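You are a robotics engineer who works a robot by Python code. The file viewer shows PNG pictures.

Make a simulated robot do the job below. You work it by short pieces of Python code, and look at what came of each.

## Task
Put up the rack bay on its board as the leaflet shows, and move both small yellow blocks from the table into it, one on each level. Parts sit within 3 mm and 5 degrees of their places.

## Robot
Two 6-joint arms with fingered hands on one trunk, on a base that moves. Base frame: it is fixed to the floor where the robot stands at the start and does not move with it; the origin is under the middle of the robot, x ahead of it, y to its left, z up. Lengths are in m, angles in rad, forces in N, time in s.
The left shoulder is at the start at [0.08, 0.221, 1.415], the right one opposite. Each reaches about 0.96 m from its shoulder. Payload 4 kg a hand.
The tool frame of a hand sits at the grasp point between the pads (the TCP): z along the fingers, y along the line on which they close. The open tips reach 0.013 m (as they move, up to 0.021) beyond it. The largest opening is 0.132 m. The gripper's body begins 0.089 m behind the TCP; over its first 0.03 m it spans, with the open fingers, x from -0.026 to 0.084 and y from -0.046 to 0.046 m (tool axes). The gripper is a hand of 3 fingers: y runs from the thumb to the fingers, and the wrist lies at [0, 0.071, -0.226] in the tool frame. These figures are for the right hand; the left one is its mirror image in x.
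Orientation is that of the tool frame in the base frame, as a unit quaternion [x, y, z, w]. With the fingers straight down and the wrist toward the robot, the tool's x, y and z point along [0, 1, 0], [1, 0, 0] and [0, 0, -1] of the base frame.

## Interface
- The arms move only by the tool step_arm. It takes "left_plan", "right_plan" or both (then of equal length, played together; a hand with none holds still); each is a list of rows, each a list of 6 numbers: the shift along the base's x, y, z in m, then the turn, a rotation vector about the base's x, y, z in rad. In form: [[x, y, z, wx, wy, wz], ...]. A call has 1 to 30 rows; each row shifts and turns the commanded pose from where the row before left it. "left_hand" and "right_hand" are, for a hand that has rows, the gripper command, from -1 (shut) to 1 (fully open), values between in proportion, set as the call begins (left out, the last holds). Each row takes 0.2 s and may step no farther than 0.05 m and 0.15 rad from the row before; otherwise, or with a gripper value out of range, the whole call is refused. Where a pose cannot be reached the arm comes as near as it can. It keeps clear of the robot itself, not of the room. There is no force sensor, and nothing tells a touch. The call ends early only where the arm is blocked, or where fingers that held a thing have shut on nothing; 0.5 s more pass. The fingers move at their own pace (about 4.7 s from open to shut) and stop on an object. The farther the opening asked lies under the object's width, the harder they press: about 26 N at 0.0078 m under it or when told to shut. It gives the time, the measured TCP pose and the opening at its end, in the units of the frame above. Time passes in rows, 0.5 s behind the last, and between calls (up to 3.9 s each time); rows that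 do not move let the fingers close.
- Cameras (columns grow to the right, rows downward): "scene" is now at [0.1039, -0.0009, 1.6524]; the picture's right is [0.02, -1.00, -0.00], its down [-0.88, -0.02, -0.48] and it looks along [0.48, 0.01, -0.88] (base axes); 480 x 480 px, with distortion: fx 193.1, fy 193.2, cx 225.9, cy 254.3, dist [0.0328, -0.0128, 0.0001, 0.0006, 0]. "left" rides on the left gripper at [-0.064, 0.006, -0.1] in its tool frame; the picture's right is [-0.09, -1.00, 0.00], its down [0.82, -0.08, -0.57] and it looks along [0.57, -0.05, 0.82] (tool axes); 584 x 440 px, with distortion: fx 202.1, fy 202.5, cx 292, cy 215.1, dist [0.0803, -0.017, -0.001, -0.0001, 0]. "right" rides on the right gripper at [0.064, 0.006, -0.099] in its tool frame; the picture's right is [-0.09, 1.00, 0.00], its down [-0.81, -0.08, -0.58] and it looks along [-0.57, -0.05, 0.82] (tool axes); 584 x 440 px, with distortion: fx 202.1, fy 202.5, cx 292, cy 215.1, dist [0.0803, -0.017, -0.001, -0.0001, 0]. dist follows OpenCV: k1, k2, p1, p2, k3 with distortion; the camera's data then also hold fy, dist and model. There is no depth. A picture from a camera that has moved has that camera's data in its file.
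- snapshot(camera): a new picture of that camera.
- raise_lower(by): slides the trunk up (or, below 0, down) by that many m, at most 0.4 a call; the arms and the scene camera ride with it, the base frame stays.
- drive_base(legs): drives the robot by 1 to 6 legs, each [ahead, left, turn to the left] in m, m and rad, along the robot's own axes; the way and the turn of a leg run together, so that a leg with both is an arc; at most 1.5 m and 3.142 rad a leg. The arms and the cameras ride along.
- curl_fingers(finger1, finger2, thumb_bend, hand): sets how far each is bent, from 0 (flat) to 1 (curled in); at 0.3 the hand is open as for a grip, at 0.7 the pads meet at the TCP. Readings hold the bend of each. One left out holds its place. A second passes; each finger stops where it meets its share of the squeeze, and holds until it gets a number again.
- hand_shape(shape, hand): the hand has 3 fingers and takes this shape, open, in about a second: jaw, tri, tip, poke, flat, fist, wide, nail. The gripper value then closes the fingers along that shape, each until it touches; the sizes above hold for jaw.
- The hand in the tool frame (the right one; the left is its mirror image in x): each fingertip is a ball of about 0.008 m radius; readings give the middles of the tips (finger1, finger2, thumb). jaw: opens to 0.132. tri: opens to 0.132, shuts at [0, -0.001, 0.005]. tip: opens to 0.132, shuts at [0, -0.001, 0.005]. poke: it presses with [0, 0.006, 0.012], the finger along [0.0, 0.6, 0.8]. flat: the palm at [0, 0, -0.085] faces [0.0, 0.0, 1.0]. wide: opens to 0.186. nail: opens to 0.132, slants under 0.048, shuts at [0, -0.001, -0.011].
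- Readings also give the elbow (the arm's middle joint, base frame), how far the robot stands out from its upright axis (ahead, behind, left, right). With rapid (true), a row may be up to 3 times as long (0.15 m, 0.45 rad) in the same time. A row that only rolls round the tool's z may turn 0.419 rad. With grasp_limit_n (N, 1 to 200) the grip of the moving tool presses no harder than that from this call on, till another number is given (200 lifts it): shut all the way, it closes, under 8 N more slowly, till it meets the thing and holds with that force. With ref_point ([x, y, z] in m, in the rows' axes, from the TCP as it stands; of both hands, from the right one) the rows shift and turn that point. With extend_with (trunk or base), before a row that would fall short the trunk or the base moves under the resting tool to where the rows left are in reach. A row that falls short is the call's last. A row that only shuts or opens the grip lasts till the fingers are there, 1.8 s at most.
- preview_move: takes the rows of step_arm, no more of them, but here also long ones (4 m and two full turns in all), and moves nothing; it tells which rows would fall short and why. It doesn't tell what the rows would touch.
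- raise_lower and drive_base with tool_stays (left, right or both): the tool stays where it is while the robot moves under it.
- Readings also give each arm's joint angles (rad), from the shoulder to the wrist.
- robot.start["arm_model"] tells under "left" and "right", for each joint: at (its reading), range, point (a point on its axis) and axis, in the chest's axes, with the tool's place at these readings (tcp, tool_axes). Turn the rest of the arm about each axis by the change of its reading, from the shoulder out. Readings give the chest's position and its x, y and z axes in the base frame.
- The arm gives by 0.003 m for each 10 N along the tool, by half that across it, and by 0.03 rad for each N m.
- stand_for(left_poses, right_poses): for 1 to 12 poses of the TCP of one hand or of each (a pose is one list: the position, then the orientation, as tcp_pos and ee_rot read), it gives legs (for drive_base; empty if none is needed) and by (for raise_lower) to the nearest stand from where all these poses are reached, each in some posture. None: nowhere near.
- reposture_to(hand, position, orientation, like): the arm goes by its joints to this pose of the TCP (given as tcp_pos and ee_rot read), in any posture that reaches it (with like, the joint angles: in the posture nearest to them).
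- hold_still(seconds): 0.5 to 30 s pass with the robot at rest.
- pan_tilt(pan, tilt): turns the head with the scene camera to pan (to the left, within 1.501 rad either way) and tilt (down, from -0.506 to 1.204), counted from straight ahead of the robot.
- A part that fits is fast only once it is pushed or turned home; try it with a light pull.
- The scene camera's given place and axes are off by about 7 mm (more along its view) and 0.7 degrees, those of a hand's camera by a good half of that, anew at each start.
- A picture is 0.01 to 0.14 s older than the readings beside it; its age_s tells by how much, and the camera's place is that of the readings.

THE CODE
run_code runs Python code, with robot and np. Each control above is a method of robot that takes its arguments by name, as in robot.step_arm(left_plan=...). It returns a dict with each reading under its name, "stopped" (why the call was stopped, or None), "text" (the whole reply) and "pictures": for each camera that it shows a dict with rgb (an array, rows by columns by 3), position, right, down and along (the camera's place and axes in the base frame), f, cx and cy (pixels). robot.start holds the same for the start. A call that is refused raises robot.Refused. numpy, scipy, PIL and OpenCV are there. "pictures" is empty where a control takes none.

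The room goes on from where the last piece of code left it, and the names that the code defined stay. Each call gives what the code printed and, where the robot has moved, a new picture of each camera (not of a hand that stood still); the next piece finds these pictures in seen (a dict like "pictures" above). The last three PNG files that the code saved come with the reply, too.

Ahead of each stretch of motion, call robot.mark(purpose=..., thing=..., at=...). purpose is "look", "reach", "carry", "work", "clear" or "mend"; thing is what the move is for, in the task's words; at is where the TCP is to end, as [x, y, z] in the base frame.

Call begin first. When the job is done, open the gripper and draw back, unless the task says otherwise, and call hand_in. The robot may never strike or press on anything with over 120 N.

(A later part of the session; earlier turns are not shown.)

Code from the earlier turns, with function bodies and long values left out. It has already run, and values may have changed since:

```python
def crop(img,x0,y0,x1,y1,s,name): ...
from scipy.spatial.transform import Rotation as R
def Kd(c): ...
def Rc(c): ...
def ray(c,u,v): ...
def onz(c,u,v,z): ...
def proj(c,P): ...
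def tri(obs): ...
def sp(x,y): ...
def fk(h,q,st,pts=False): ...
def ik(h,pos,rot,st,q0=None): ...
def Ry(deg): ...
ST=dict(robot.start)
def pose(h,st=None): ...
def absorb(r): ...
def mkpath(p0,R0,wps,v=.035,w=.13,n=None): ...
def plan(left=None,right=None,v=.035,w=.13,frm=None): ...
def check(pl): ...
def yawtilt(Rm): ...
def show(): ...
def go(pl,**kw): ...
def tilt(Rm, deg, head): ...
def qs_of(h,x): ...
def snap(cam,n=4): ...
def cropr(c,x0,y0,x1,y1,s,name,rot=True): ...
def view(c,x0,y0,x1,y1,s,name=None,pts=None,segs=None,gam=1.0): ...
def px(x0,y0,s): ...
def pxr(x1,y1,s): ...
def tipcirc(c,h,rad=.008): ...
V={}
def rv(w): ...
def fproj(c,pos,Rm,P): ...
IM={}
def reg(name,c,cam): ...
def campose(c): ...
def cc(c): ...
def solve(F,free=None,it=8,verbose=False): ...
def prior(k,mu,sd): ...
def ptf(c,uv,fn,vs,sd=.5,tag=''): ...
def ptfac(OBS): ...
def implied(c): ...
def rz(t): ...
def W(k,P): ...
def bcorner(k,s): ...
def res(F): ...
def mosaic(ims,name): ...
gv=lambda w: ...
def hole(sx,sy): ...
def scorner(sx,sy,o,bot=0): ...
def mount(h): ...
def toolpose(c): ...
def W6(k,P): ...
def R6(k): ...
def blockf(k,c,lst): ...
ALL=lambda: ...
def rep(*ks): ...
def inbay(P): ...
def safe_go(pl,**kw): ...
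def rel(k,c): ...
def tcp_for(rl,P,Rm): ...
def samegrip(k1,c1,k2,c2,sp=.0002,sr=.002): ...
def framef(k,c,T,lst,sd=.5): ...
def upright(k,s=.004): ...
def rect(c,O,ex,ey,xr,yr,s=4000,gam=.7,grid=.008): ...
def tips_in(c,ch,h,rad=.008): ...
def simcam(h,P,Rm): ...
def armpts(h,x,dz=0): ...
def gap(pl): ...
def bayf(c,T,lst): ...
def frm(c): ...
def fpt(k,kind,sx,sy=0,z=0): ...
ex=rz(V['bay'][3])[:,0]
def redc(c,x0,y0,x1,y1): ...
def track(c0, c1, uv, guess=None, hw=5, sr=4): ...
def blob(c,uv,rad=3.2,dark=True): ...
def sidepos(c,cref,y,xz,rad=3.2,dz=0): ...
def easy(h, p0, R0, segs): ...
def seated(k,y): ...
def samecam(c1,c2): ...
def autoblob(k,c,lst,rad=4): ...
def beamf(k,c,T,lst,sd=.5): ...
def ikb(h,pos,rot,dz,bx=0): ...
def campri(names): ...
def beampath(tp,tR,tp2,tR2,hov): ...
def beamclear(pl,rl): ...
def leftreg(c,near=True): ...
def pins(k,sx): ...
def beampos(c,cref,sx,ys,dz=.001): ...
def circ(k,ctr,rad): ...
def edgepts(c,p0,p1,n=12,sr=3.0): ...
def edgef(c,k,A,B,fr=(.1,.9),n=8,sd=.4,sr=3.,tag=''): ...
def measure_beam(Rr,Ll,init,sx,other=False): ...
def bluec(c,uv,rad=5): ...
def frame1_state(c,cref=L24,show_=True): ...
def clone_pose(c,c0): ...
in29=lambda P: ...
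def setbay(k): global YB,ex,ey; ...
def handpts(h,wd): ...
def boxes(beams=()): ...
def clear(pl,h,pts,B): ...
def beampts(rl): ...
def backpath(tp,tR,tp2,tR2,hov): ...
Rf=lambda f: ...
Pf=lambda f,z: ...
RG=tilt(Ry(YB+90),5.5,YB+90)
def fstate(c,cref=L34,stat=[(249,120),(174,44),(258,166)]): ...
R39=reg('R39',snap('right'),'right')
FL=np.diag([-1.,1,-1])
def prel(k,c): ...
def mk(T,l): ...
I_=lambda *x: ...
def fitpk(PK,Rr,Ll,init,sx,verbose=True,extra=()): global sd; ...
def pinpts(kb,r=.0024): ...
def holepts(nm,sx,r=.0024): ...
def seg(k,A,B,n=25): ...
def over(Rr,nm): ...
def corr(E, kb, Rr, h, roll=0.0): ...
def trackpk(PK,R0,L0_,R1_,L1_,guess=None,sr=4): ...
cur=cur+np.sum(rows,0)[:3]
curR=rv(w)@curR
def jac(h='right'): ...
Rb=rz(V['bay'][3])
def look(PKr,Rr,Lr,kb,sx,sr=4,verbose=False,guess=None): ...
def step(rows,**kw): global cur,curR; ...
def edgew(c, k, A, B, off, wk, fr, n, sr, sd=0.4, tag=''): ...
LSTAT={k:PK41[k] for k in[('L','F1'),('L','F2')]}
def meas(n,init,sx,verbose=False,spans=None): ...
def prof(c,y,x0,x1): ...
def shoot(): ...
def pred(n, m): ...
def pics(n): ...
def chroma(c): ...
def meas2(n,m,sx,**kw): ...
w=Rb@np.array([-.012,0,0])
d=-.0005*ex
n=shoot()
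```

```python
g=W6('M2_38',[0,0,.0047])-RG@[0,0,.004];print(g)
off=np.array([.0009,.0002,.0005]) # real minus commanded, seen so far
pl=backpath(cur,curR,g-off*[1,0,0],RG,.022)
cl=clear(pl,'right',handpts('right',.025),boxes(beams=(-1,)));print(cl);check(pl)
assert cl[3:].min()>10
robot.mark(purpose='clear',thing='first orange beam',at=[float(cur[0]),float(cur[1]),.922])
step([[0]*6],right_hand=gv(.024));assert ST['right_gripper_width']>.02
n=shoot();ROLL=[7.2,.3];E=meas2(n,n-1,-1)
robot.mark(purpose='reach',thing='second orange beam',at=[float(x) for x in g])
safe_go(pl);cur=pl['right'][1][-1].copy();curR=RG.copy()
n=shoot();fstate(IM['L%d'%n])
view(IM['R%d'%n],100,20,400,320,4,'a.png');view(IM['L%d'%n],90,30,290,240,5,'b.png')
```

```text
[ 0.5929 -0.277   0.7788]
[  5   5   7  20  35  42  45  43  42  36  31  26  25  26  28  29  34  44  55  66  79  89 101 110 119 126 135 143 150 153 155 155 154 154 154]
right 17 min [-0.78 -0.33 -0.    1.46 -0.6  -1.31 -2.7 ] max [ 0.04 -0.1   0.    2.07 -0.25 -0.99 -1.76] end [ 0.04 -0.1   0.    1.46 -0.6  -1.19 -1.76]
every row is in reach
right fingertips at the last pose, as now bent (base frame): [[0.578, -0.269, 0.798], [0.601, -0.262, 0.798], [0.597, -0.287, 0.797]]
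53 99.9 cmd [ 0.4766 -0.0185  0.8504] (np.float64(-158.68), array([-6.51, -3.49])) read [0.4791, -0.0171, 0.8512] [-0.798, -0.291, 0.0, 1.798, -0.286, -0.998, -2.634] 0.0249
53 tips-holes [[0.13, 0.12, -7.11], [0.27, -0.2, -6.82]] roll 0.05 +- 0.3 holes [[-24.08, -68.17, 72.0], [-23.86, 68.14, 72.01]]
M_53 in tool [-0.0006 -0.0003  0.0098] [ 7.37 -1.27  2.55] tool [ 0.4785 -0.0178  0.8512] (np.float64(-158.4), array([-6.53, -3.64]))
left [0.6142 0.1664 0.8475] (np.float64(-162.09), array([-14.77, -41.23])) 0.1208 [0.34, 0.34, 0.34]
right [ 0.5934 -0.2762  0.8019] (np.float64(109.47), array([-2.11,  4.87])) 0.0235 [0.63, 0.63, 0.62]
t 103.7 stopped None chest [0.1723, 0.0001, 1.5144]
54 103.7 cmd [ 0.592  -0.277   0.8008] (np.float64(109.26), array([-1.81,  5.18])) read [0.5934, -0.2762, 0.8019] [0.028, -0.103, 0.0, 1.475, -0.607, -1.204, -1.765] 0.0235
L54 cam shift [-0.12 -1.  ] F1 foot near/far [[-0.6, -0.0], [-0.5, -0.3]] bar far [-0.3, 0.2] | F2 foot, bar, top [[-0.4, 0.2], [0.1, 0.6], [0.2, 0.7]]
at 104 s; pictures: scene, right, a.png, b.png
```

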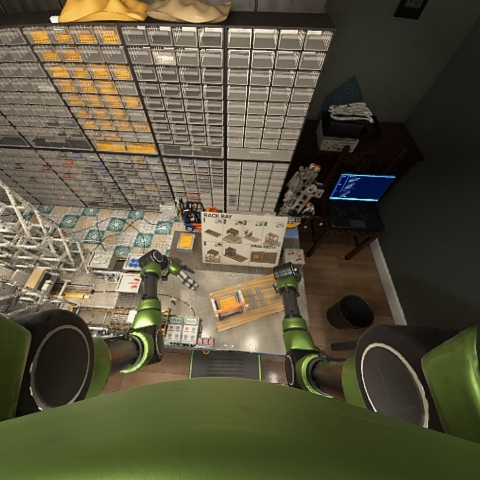

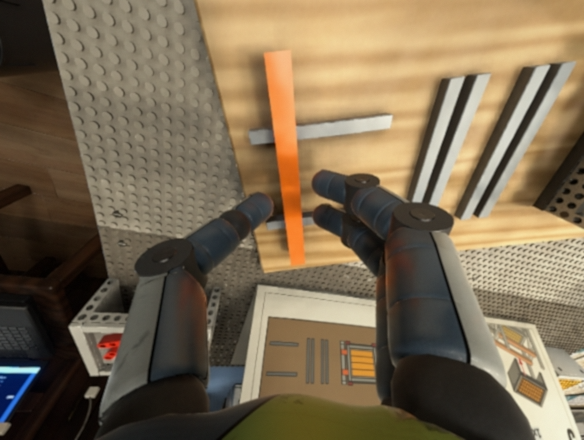

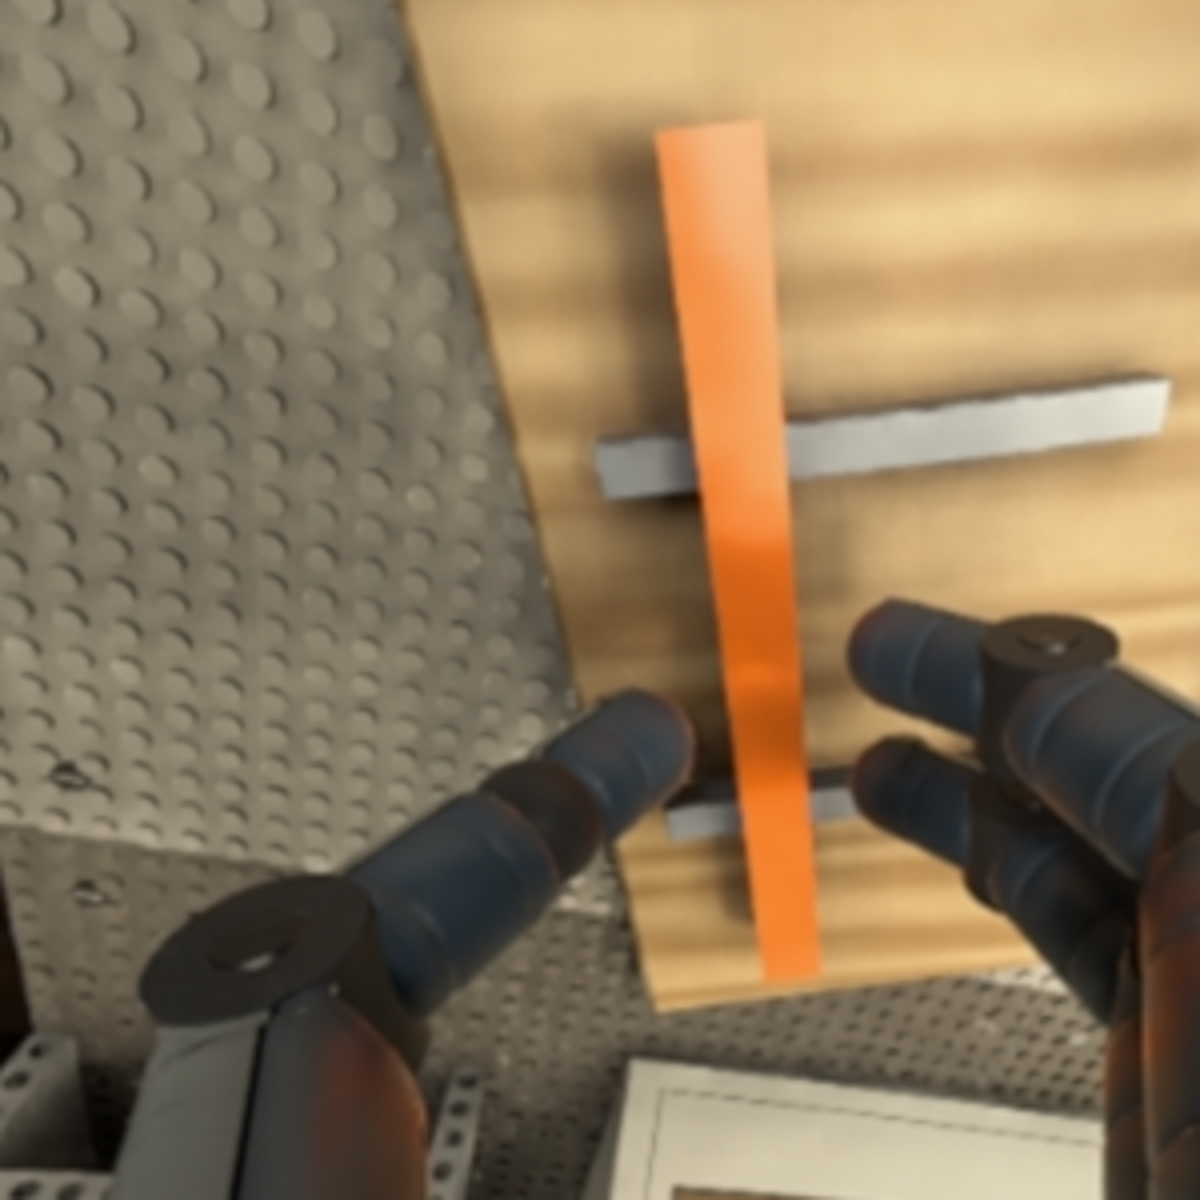

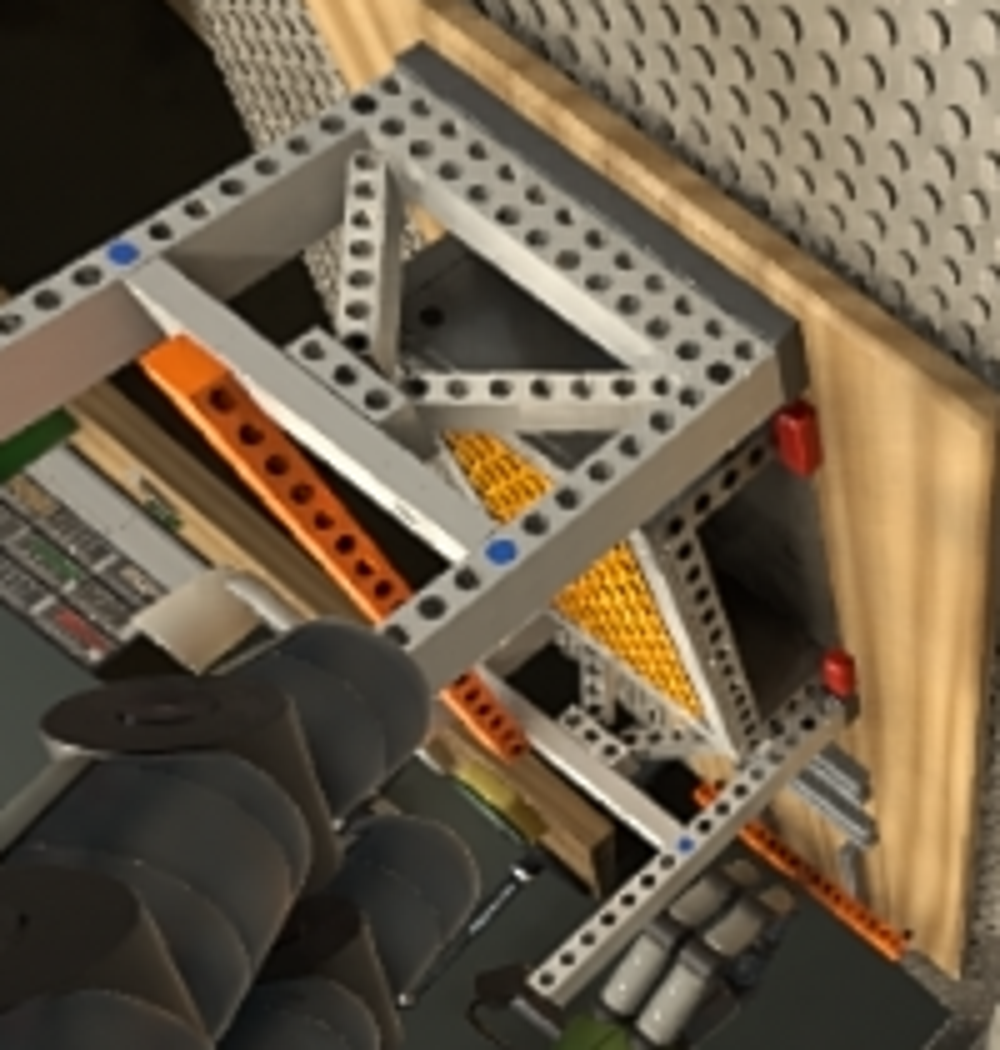

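```python
T=px(100,20,4)
N=beamf('M2_38',R54,T,[((657,131),(-1,-1,1)),((764,120),(-1,1,1)),((765,981),(1,-1,1)),((821,975),(1,1,1))])
sd=solve(N+campri(['R54']),{'n_R54'});print([(f['f']()*.5).round(1) for f in N])
tp,tR=toolpose(R54);d=g-tp;print(tp,d)
assert np.abs(d[:2]).max()<.003
pl=easy('right',cur,RG,[(cur+d,RG,3)]);safe_go(pl);cur=cur+d
step([[0]*6],right_hand=-1)
n=shoot();view(IM['R%d'%n],100,20,400,320,4,'a.png');mosaic([view(IM['R%d'%n],255,35,325,175,8),view(R39,255,35,325,175,8)],'b.png')
```

```text
[array([-0.1, -0.1]), array([0.2, 0. ]), array([-0.2,  0.1]), array([ 0. , -0.2])]
[ 0.5937 -0.2781  0.8005] [-0.0008  0.0011 -0.0217]
left [0.6144 0.1665 0.8476] (np.float64(-162.09), array([-14.77, -41.23])) 0.1208 [0.34, 0.34, 0.34]
right [ 0.592  -0.276   0.7791] (np.float64(109.59), array([-2.12,  4.86])) 0.0235 [0.63, 0.63, 0.62]
t 104.8 stopped None chest [0.1724, 0.0001, 1.5144]
55 106.2 cmd [ 0.5913 -0.2759  0.7791] (np.float64(109.26), array([-1.81,  5.18])) read [0.5922, -0.276, 0.7792] [0.028, -0.084, 0.0, 1.389, -0.623, -1.15, -1.723] 0.0088
at 106 s; pictures: scene, right, a.png, b.png
```

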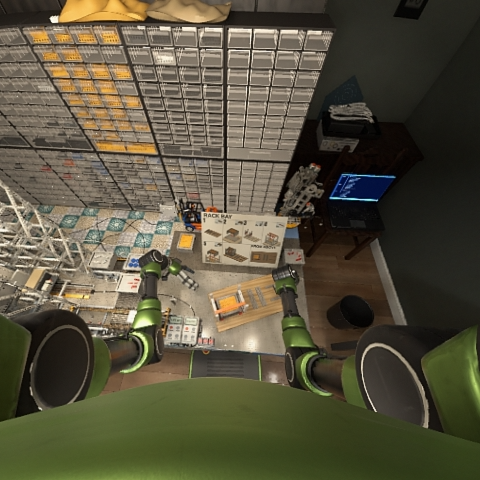

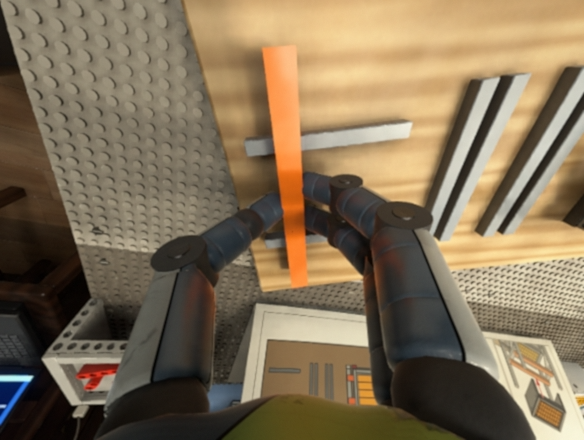

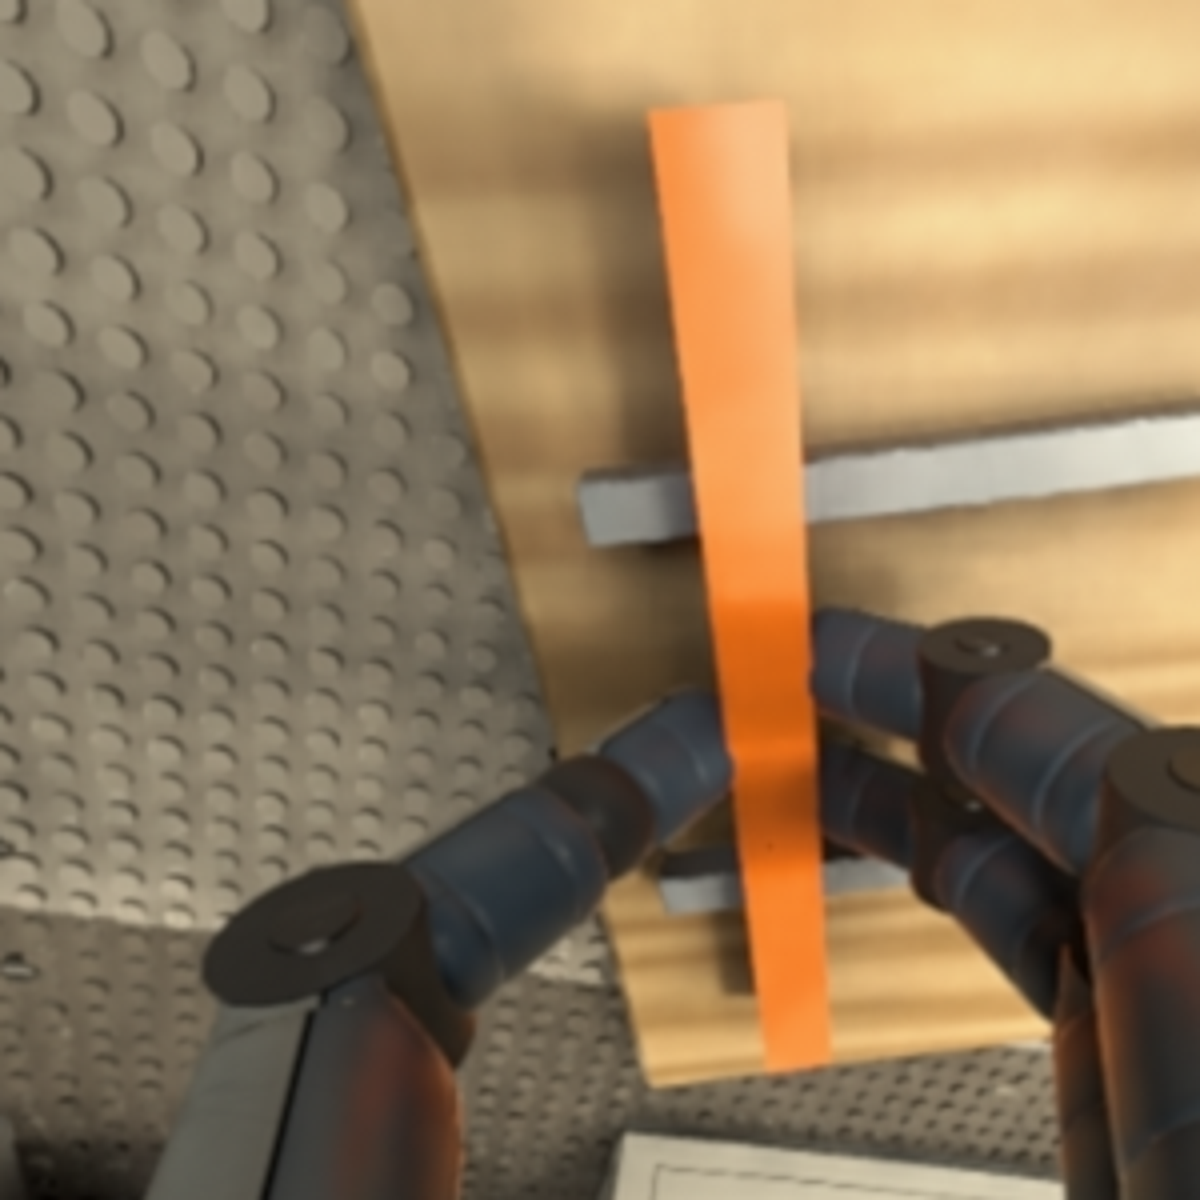

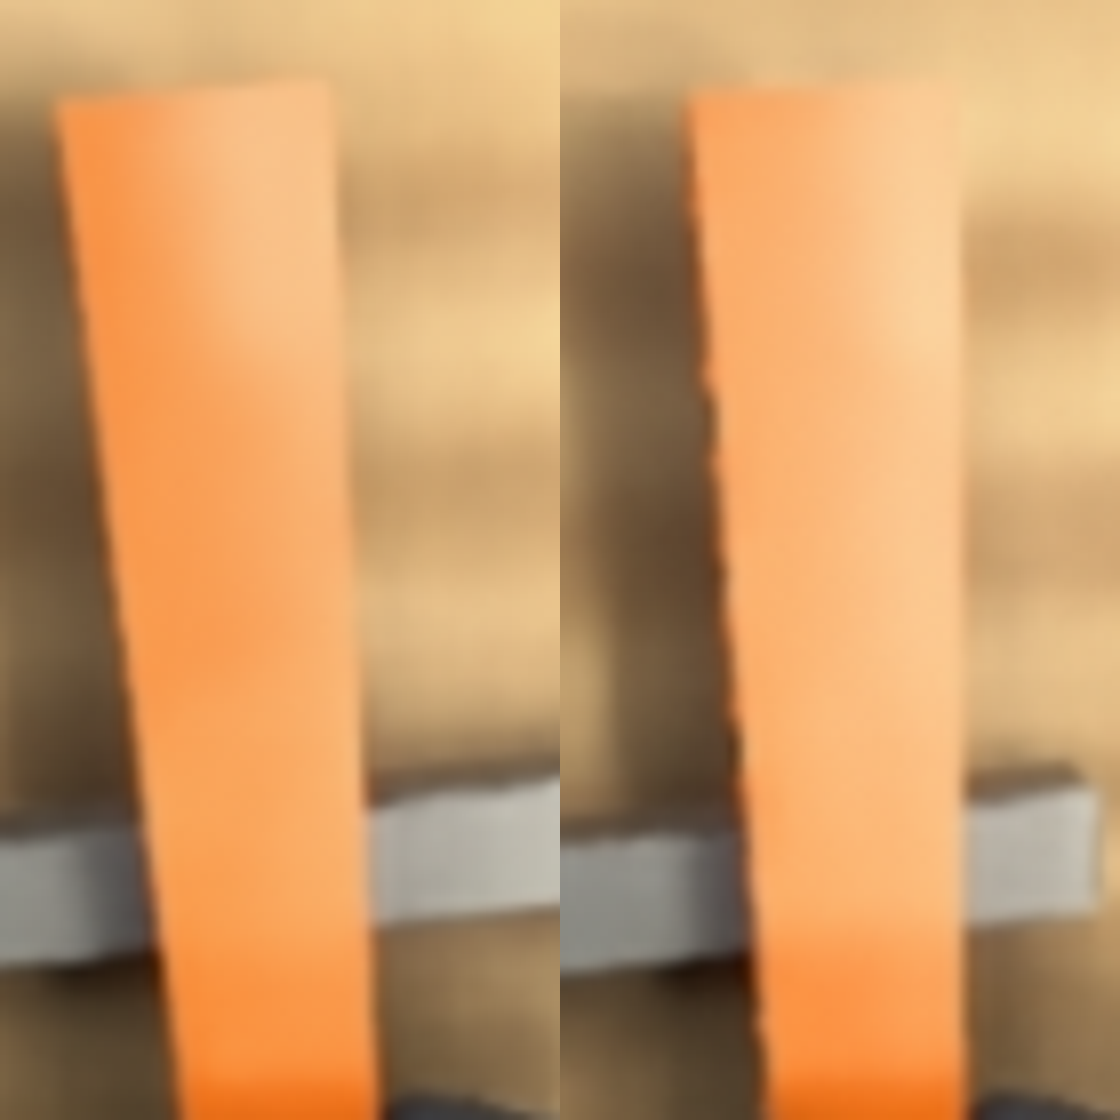

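```python
V['M_55']=V['M2_38'].copy();V['n_R55']=V['n_R54'].copy()
N=[ptf(R55,T(*uv),(lambda s=s:W6('M_55',V['md']*np.array(s))),['M_55']) for uv,s in[((649,111),(-1,-1,1)),((785,99),(-1,1,1)),((768,1073),(1,-1,1)),((832,1065),(1,1,1))]]
P0=[prior('M_55',V['M2_38'],[.003,.003,.001,.1,.03,.01])]
sd=solve(N+P0,{'M_55'});rl=prel('M_55',R55);print([(f['f']()*.5).round(1) for f in N]);print(ST['right_fingertips'])
r_=R.from_matrix(rl[1]@FL).as_rotvec(degrees=True)
rl=(np.array([rl[0][0]-.0002,rl[0][1]-.0003,.0076]),R.from_rotvec([5.8,0,r_[2]],degrees=True).as_matrix()@FL)
tp2,tR2=tcp_for(rl,W('bay',[.024,0,.072]),rz(V['bay'][3]+np.pi/2));print(tp2,yawtilt(tR2))
offc=np.array([.0015,0,.0008])
pl=beampath(cur,RG,tp2-offc,rz(-.004)@tR2,.014)
B=boxes(beams=(-1,))
print('beam',clear(pl,'right',beampts(rl),B));print('hand',clear(pl,'right',handpts('right',.012),B))
check(pl)
lp,lR=pose('left');LP=lp+handpts('left',.1208)[:,:3]@lR.T
pts=np.vstack([handpts('right',.012),beampts(rl)])[:,:3]
from scipy.spatial.distance import cdist
print([int(1000*cdist(p_+pts@q_.T,LP).min()) for p_,q_ in zip(pl['right'][1],pl['right'][2].as_matrix())])
```

```text
M_55 in tool [0.0001 0.0004 0.008 ] [ 4.99 -0.78  0.73] tool [ 0.5922 -0.2778  0.7795] (np.float64(109.47), array([-2.19,  4.86]))
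[array([ 0.4, -0. ]), array([-0.4,  0. ]), array([ 0. , -0.2]), array([-0., -0.])]
[[0.0124, 0.0106, 0.0053], [-0.0119, 0.011, 0.0047], [-0.0002, -0.0125, 0.0027]]
[ 0.5233 -0.0017  0.8495] (np.float64(-160.01), array([-5.45, -1.94]))
beam [200 200 200 200 199 192 184 171 158 143 127 111  96  79  62  44  29  18  19  27  29  32  34  35  31  22  18  20  21  18  15  15  15  15  12   8   4]
hand [154 154 154 154 155 153 151 143 136 129 123 115 107  96  86  75  64  52  43  39  29  24  23  25  32  40  49  53  56  54  53  44  36  29  22  19  17]
right 18 min [-0.72 -0.27 -0.    1.38 -0.62 -1.3  -2.73] max [ 0.04 -0.08  0.    2.01 -0.22 -1.   -1.72] end [-0.72 -0.2   0.    1.75 -0.25 -1.   -2.69]
every row is in reach
right fingertips at the last pose, as now bent (base frame): [[0.516, -0.016, 0.859], [0.508, 0.006, 0.859], [0.534, 0.003, 0.859]]
[372, 371, 371, 365, 352, 321, 290, 257, 219, 183, 155, 130, 109, 97, 98, 95, 95, 96, 98]
at 106 s; pictures: scene
```

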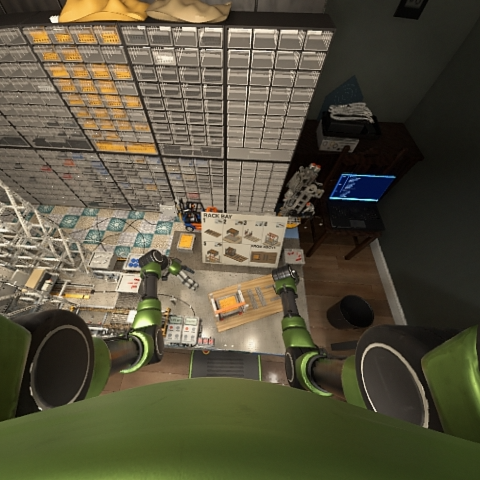

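```python
robot.mark(purpose='carry',thing='second orange beam',at=[float(x) for x in tp2])
safe_go(pl);cur=pl['right'][1][-1].copy();curR=pl['right'][2][-1].as_matrix()
n=shoot()
view(IM['L%d'%n],110,90,250,240,8,'a.png',gam=.7);view(IM['R%d'%n],140,0,540,350,4,'b.png')
```

```text
left [0.6143 0.1667 0.8475] (np.float64(-162.27), array([-14.93, -41.17])) 0.1208 [0.34, 0.34, 0.34]
right [0.5242 0.0004 0.8637] (np.float64(-159.86), array([-5.02, -1.8 ])) 0.0089 [0.68, 0.69, 0.67]
t 110.3 stopped None chest [0.172, 0.0006, 1.5144]
56 110.3 cmd [ 0.5218 -0.0017  0.8627] (np.float64(-160.24), array([-5.46, -1.92])) read [0.5242, 0.0004, 0.8637] [-0.735, -0.199, 0.0, 1.751, -0.26, -0.998, -2.677] 0.0089
at 110 s; pictures: scene, right, a.png, b.png
```

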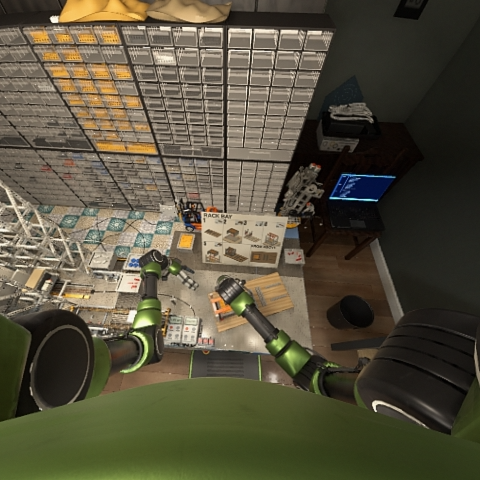

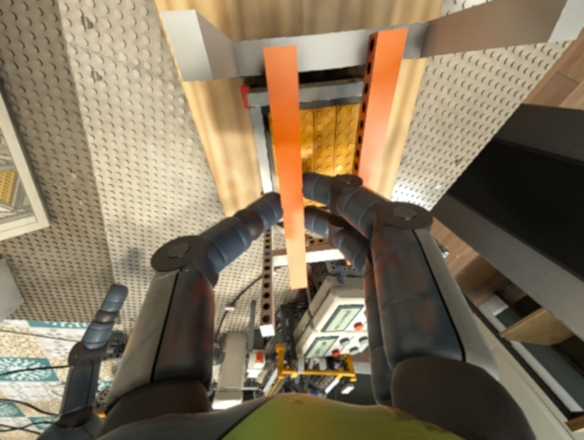

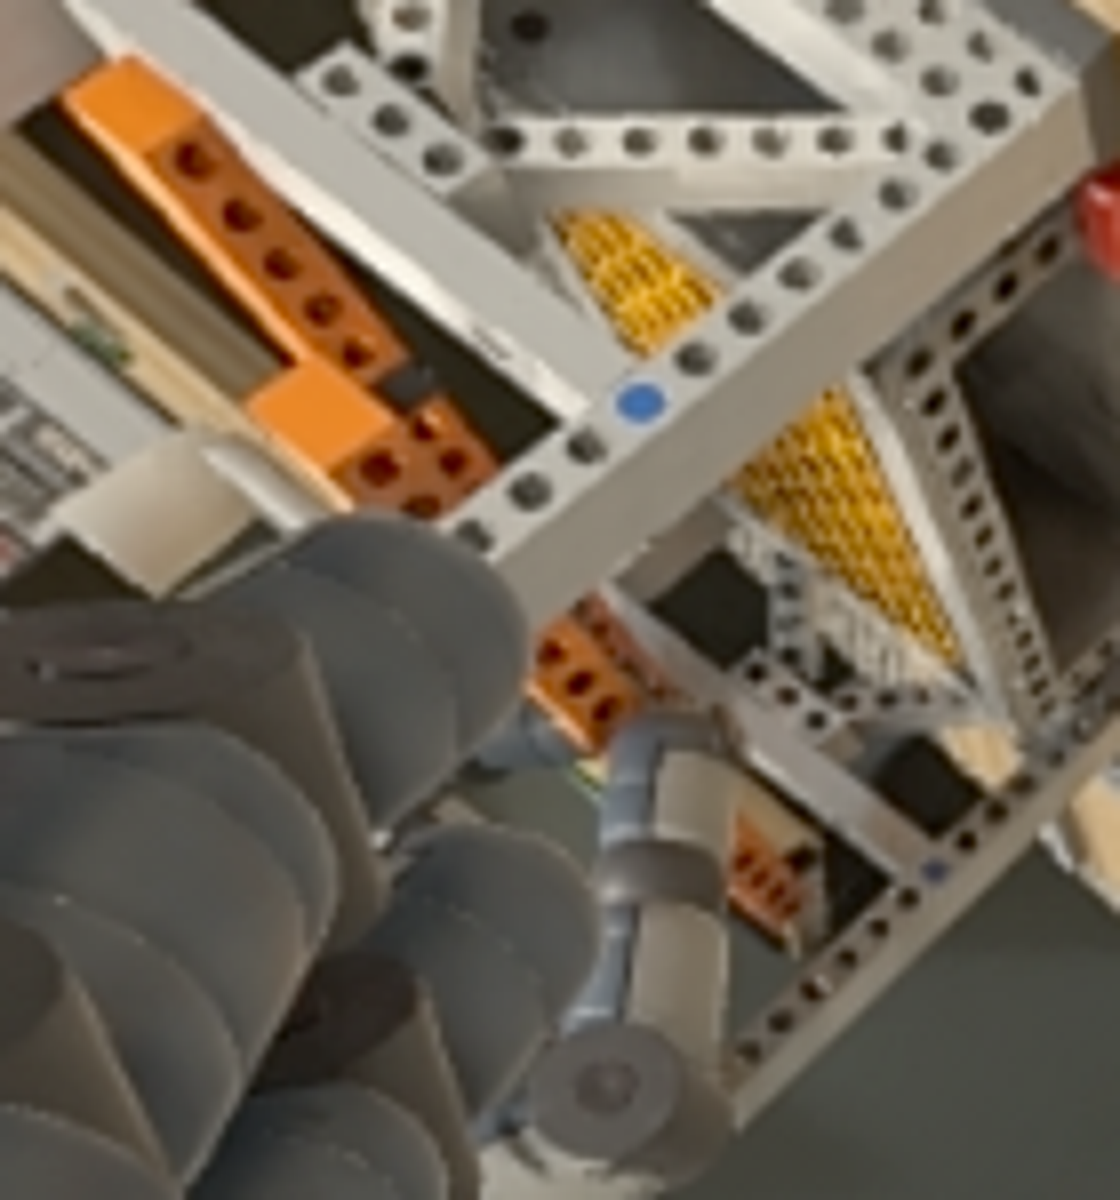

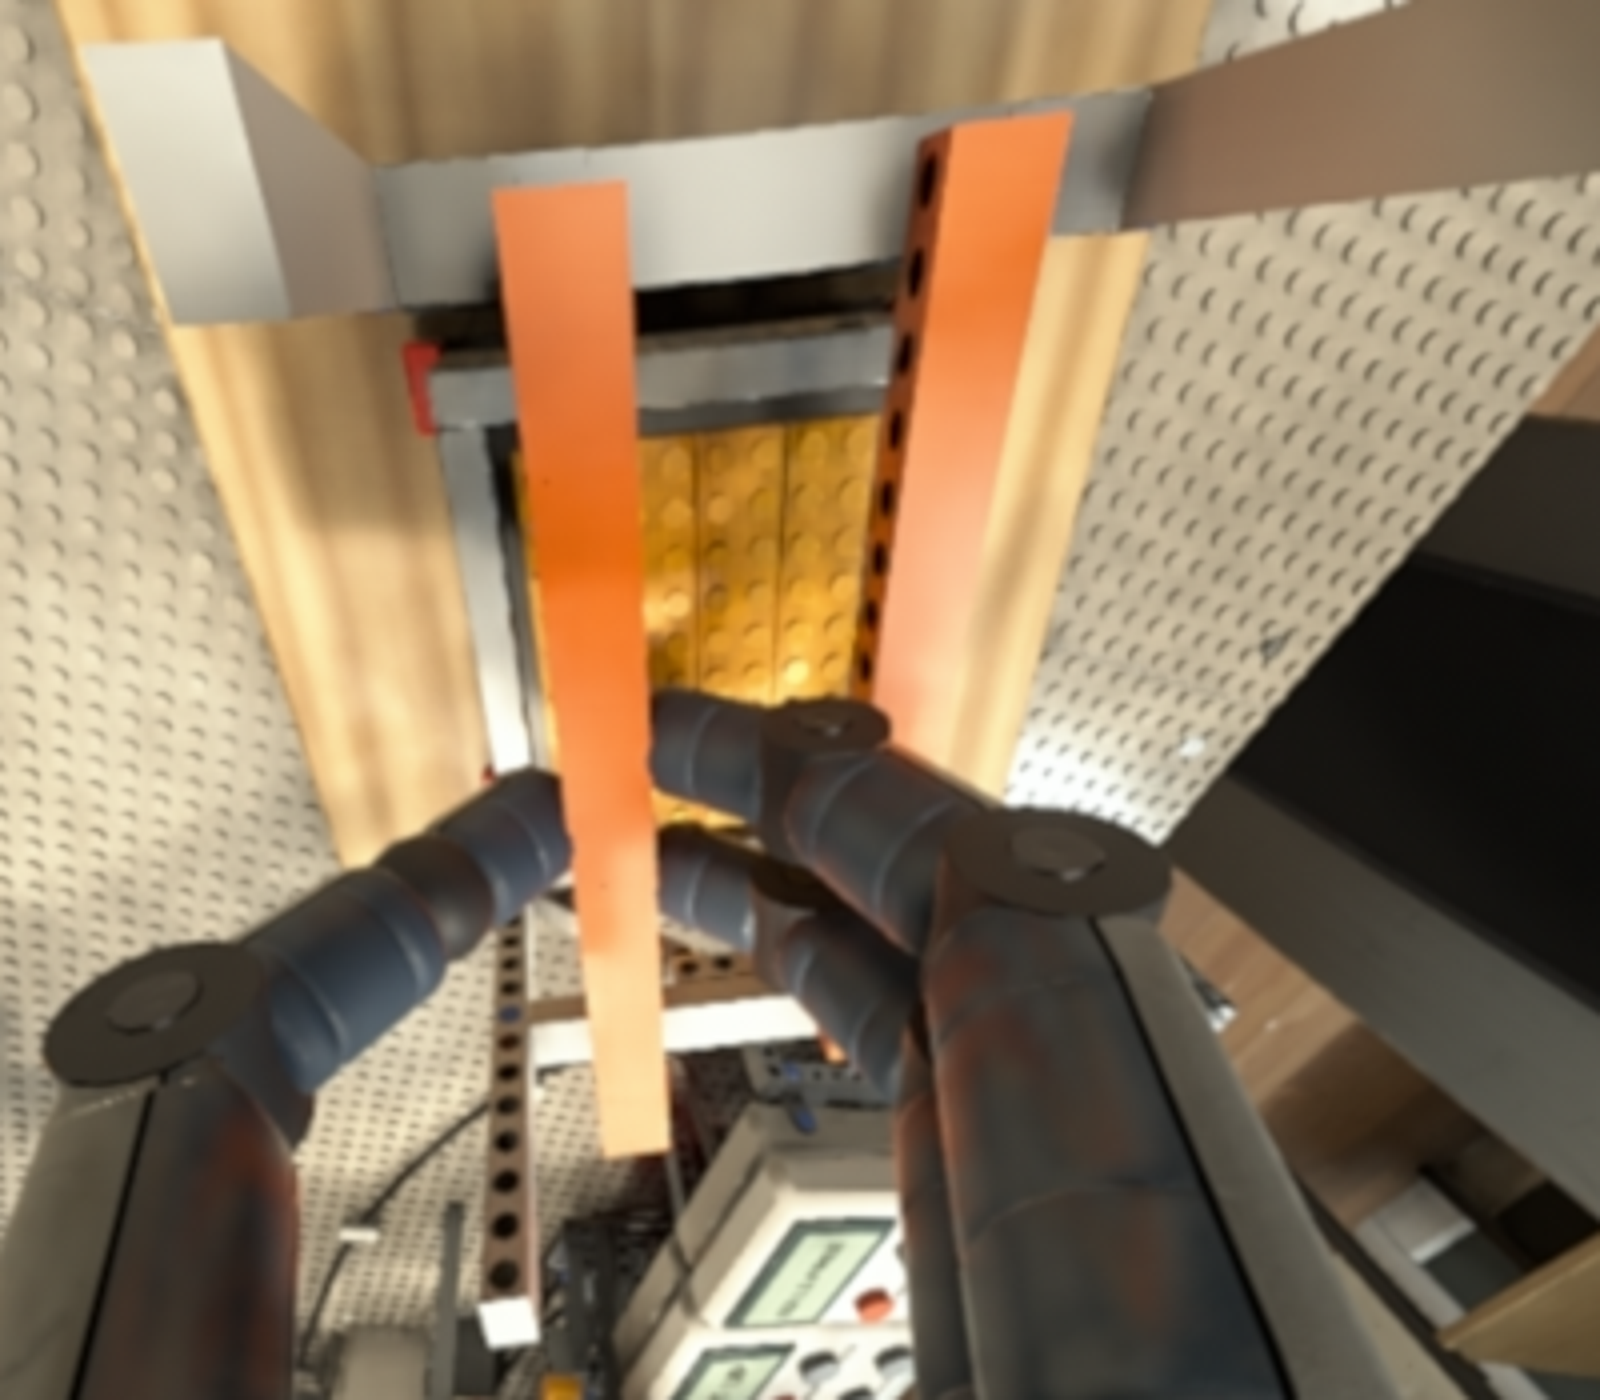

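```python
TR=px(140,0,4);TL=px(110,90,8)
PK={}
PK['R','F2']=mk(TR,[((83,46),('top',1,-1)),((222,39),('topin',1,-1)),((173,323),('top',1,1)),((290,317),('topin',1,1)),((372,169),('junc',1,-1)),((396,309),('junc',1,1)),((1152,86),('junc',-1,-1)),((1121,230),('junc',-1,1))])
PK['R','F1']=[(blob(R56,u,3.4),s) for u,s in mk(TR,[(uv,('side',.048,-1,z)) for uv,z in[((509,1041),.076),((508,1071),.084),((507,1104),.092),((506,1140),.1)]])]+[(blob(R56,u,4.2),s) for u,s in mk(TR,[((505,1180),('side',.048,-1,.108)),((504,1223),('side',.048,-1,.116))])]+mk(TR,[((532,1024),('junc',1,-1))])
PK['R','M']=mk(TR,[((494,189),(-.072,-.006,.01)),((626,180),(-.072,.006,.01)),((605,1158),(.072,-.006,.01)),((668,1150),(.072,.006,.01))])
SKIP=[('blue',-1,1),('side',.048,1,.124)]
RAD={('F1','blue'):4.5,('F1','side'):3.5,('F2','blue'):3,('F2','side'):2.2}
for k,l in LSTAT.items(): PK[k]=[((bluec if s[0]=='blue' else blob)(L56,u,RAD[k[1],s[0]]),s) for u,s in l if s not in SKIP[1:]]
PK['L','M']=[(blob(L56,TL(377,466),3.6),(.068,-.006,.005))]+mk(TL,[((790,905),(-.068,-.006,.005)),((775,890),(-.06,-.006,.005)),((760,874),(-.052,-.006,.005)),((743,859),(-.044,-.006,.005)),((316,353),(.072,.006,0)),((246,405),(.072,.006,.01)),((322,469),(.072,-.006,.01)),((391,417),(.072,-.006,0))])
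clone_pose(L56,L53)
E56=fitpk(PK,R56,L56,np.r_[W('bay',[.024,0,.086]),V['bay'][3]+np.pi/2,0,0],1);M56=V['M_56'].copy()
xs=np.arange(-.068,.07,.008);uv=fproj(L56,*campose(L56),W6('M_56',[[x,-.006,.005] for x in xs]));print([(round(x,3),((u-[110,90]+.5)*8).round().tolist()) for x,u in zip(xs,uv)])
pp=fproj(L56,*campose(L56),np.vstack([pinpts('M_56'),holepts('56',1)]))
mosaic([view(L56,135,115,185,165,16,segs=pp,gam=.55),view(L56,190,175,230,215,20,segs=pp,gam=.7)],'c.png')
view(R56,150,0,470,95,5,'a.png',segs=over(R56,'56'));mosaic([view(R56,250,230,360,340,8,segs=over(R56,'56')),view(R56,255,40,315,150,8)],'b.png')
```

```text
R56 F2_56('top', 1, -1) [-0.8  0.1]; R56 F2_56('topin', 1, 1) [ 1.  -0.2]; R56 F2_56('junc', 1, 1) [ 0.6 -0.2]; R56 F2_56('junc', -1, 1) [-0.7  0.1]; R56 F1_56('junc', 1, -1) [-0.8  0.7]; L56 F2_56('side', 0.048, 1, 0.1) [ 0.5 -0.2]; L56 M(0.072, 0.006, 0.01) [-0.7  0.1]; L56 M(0.072, -0.006, 0) [ 0.5 -0.1] rms 0.29582661379323866
pin tips - holes (mm) right, left [[0.55, 2.32, 7.08], [0.99, 2.45, 8.21]] roll -0.84 +- 1.0 holes [[23.89, -67.95, 72.0], [24.18, 67.91, 71.98]]
M_56 in tool [-0.     -0.0001  0.0072] [ 6.2  -0.78  1.21] tool [0.5229 0.0007 0.8633] (np.float64(-159.84), array([-4.94, -2.1 ]))
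[(np.float64(-0.068), [790.0, 907.0]), (np.float64(-0.06), [775.0, 891.0]), (np.float64(-0.052), [760.0, 875.0]), (np.float64(-0.044), [745.0, 858.0]), (np.float64(-0.036), [728.0, 840.0]), (np.float64(-0.028), [710.0, 821.0]), (np.float64(-0.02), [692.0, 801.0]), (np.float64(-0.012), [672.0, 780.0]), (np.float64(-0.004), [651.0, 757.0]), (np.float64(0.004), [629.0, 734.0]), (np.float64(0.012), [605.0, 708.0]), (np.float64(0.02), [579.0, 681.0]), (np.float64(0.028), [552.0, 651.0]), (np.float64(0.036), [523.0, 620.0]), (np.float64(0.044), [491.0, 586.0]), (np.float64(0.052), [457.0, 550.0]), (np.float64(0.06), [420.0, 510.0]), (np.float64(0.068), [379.0, 467.0])]
at 110 s; pictures: c.png, a.png, b.png
```

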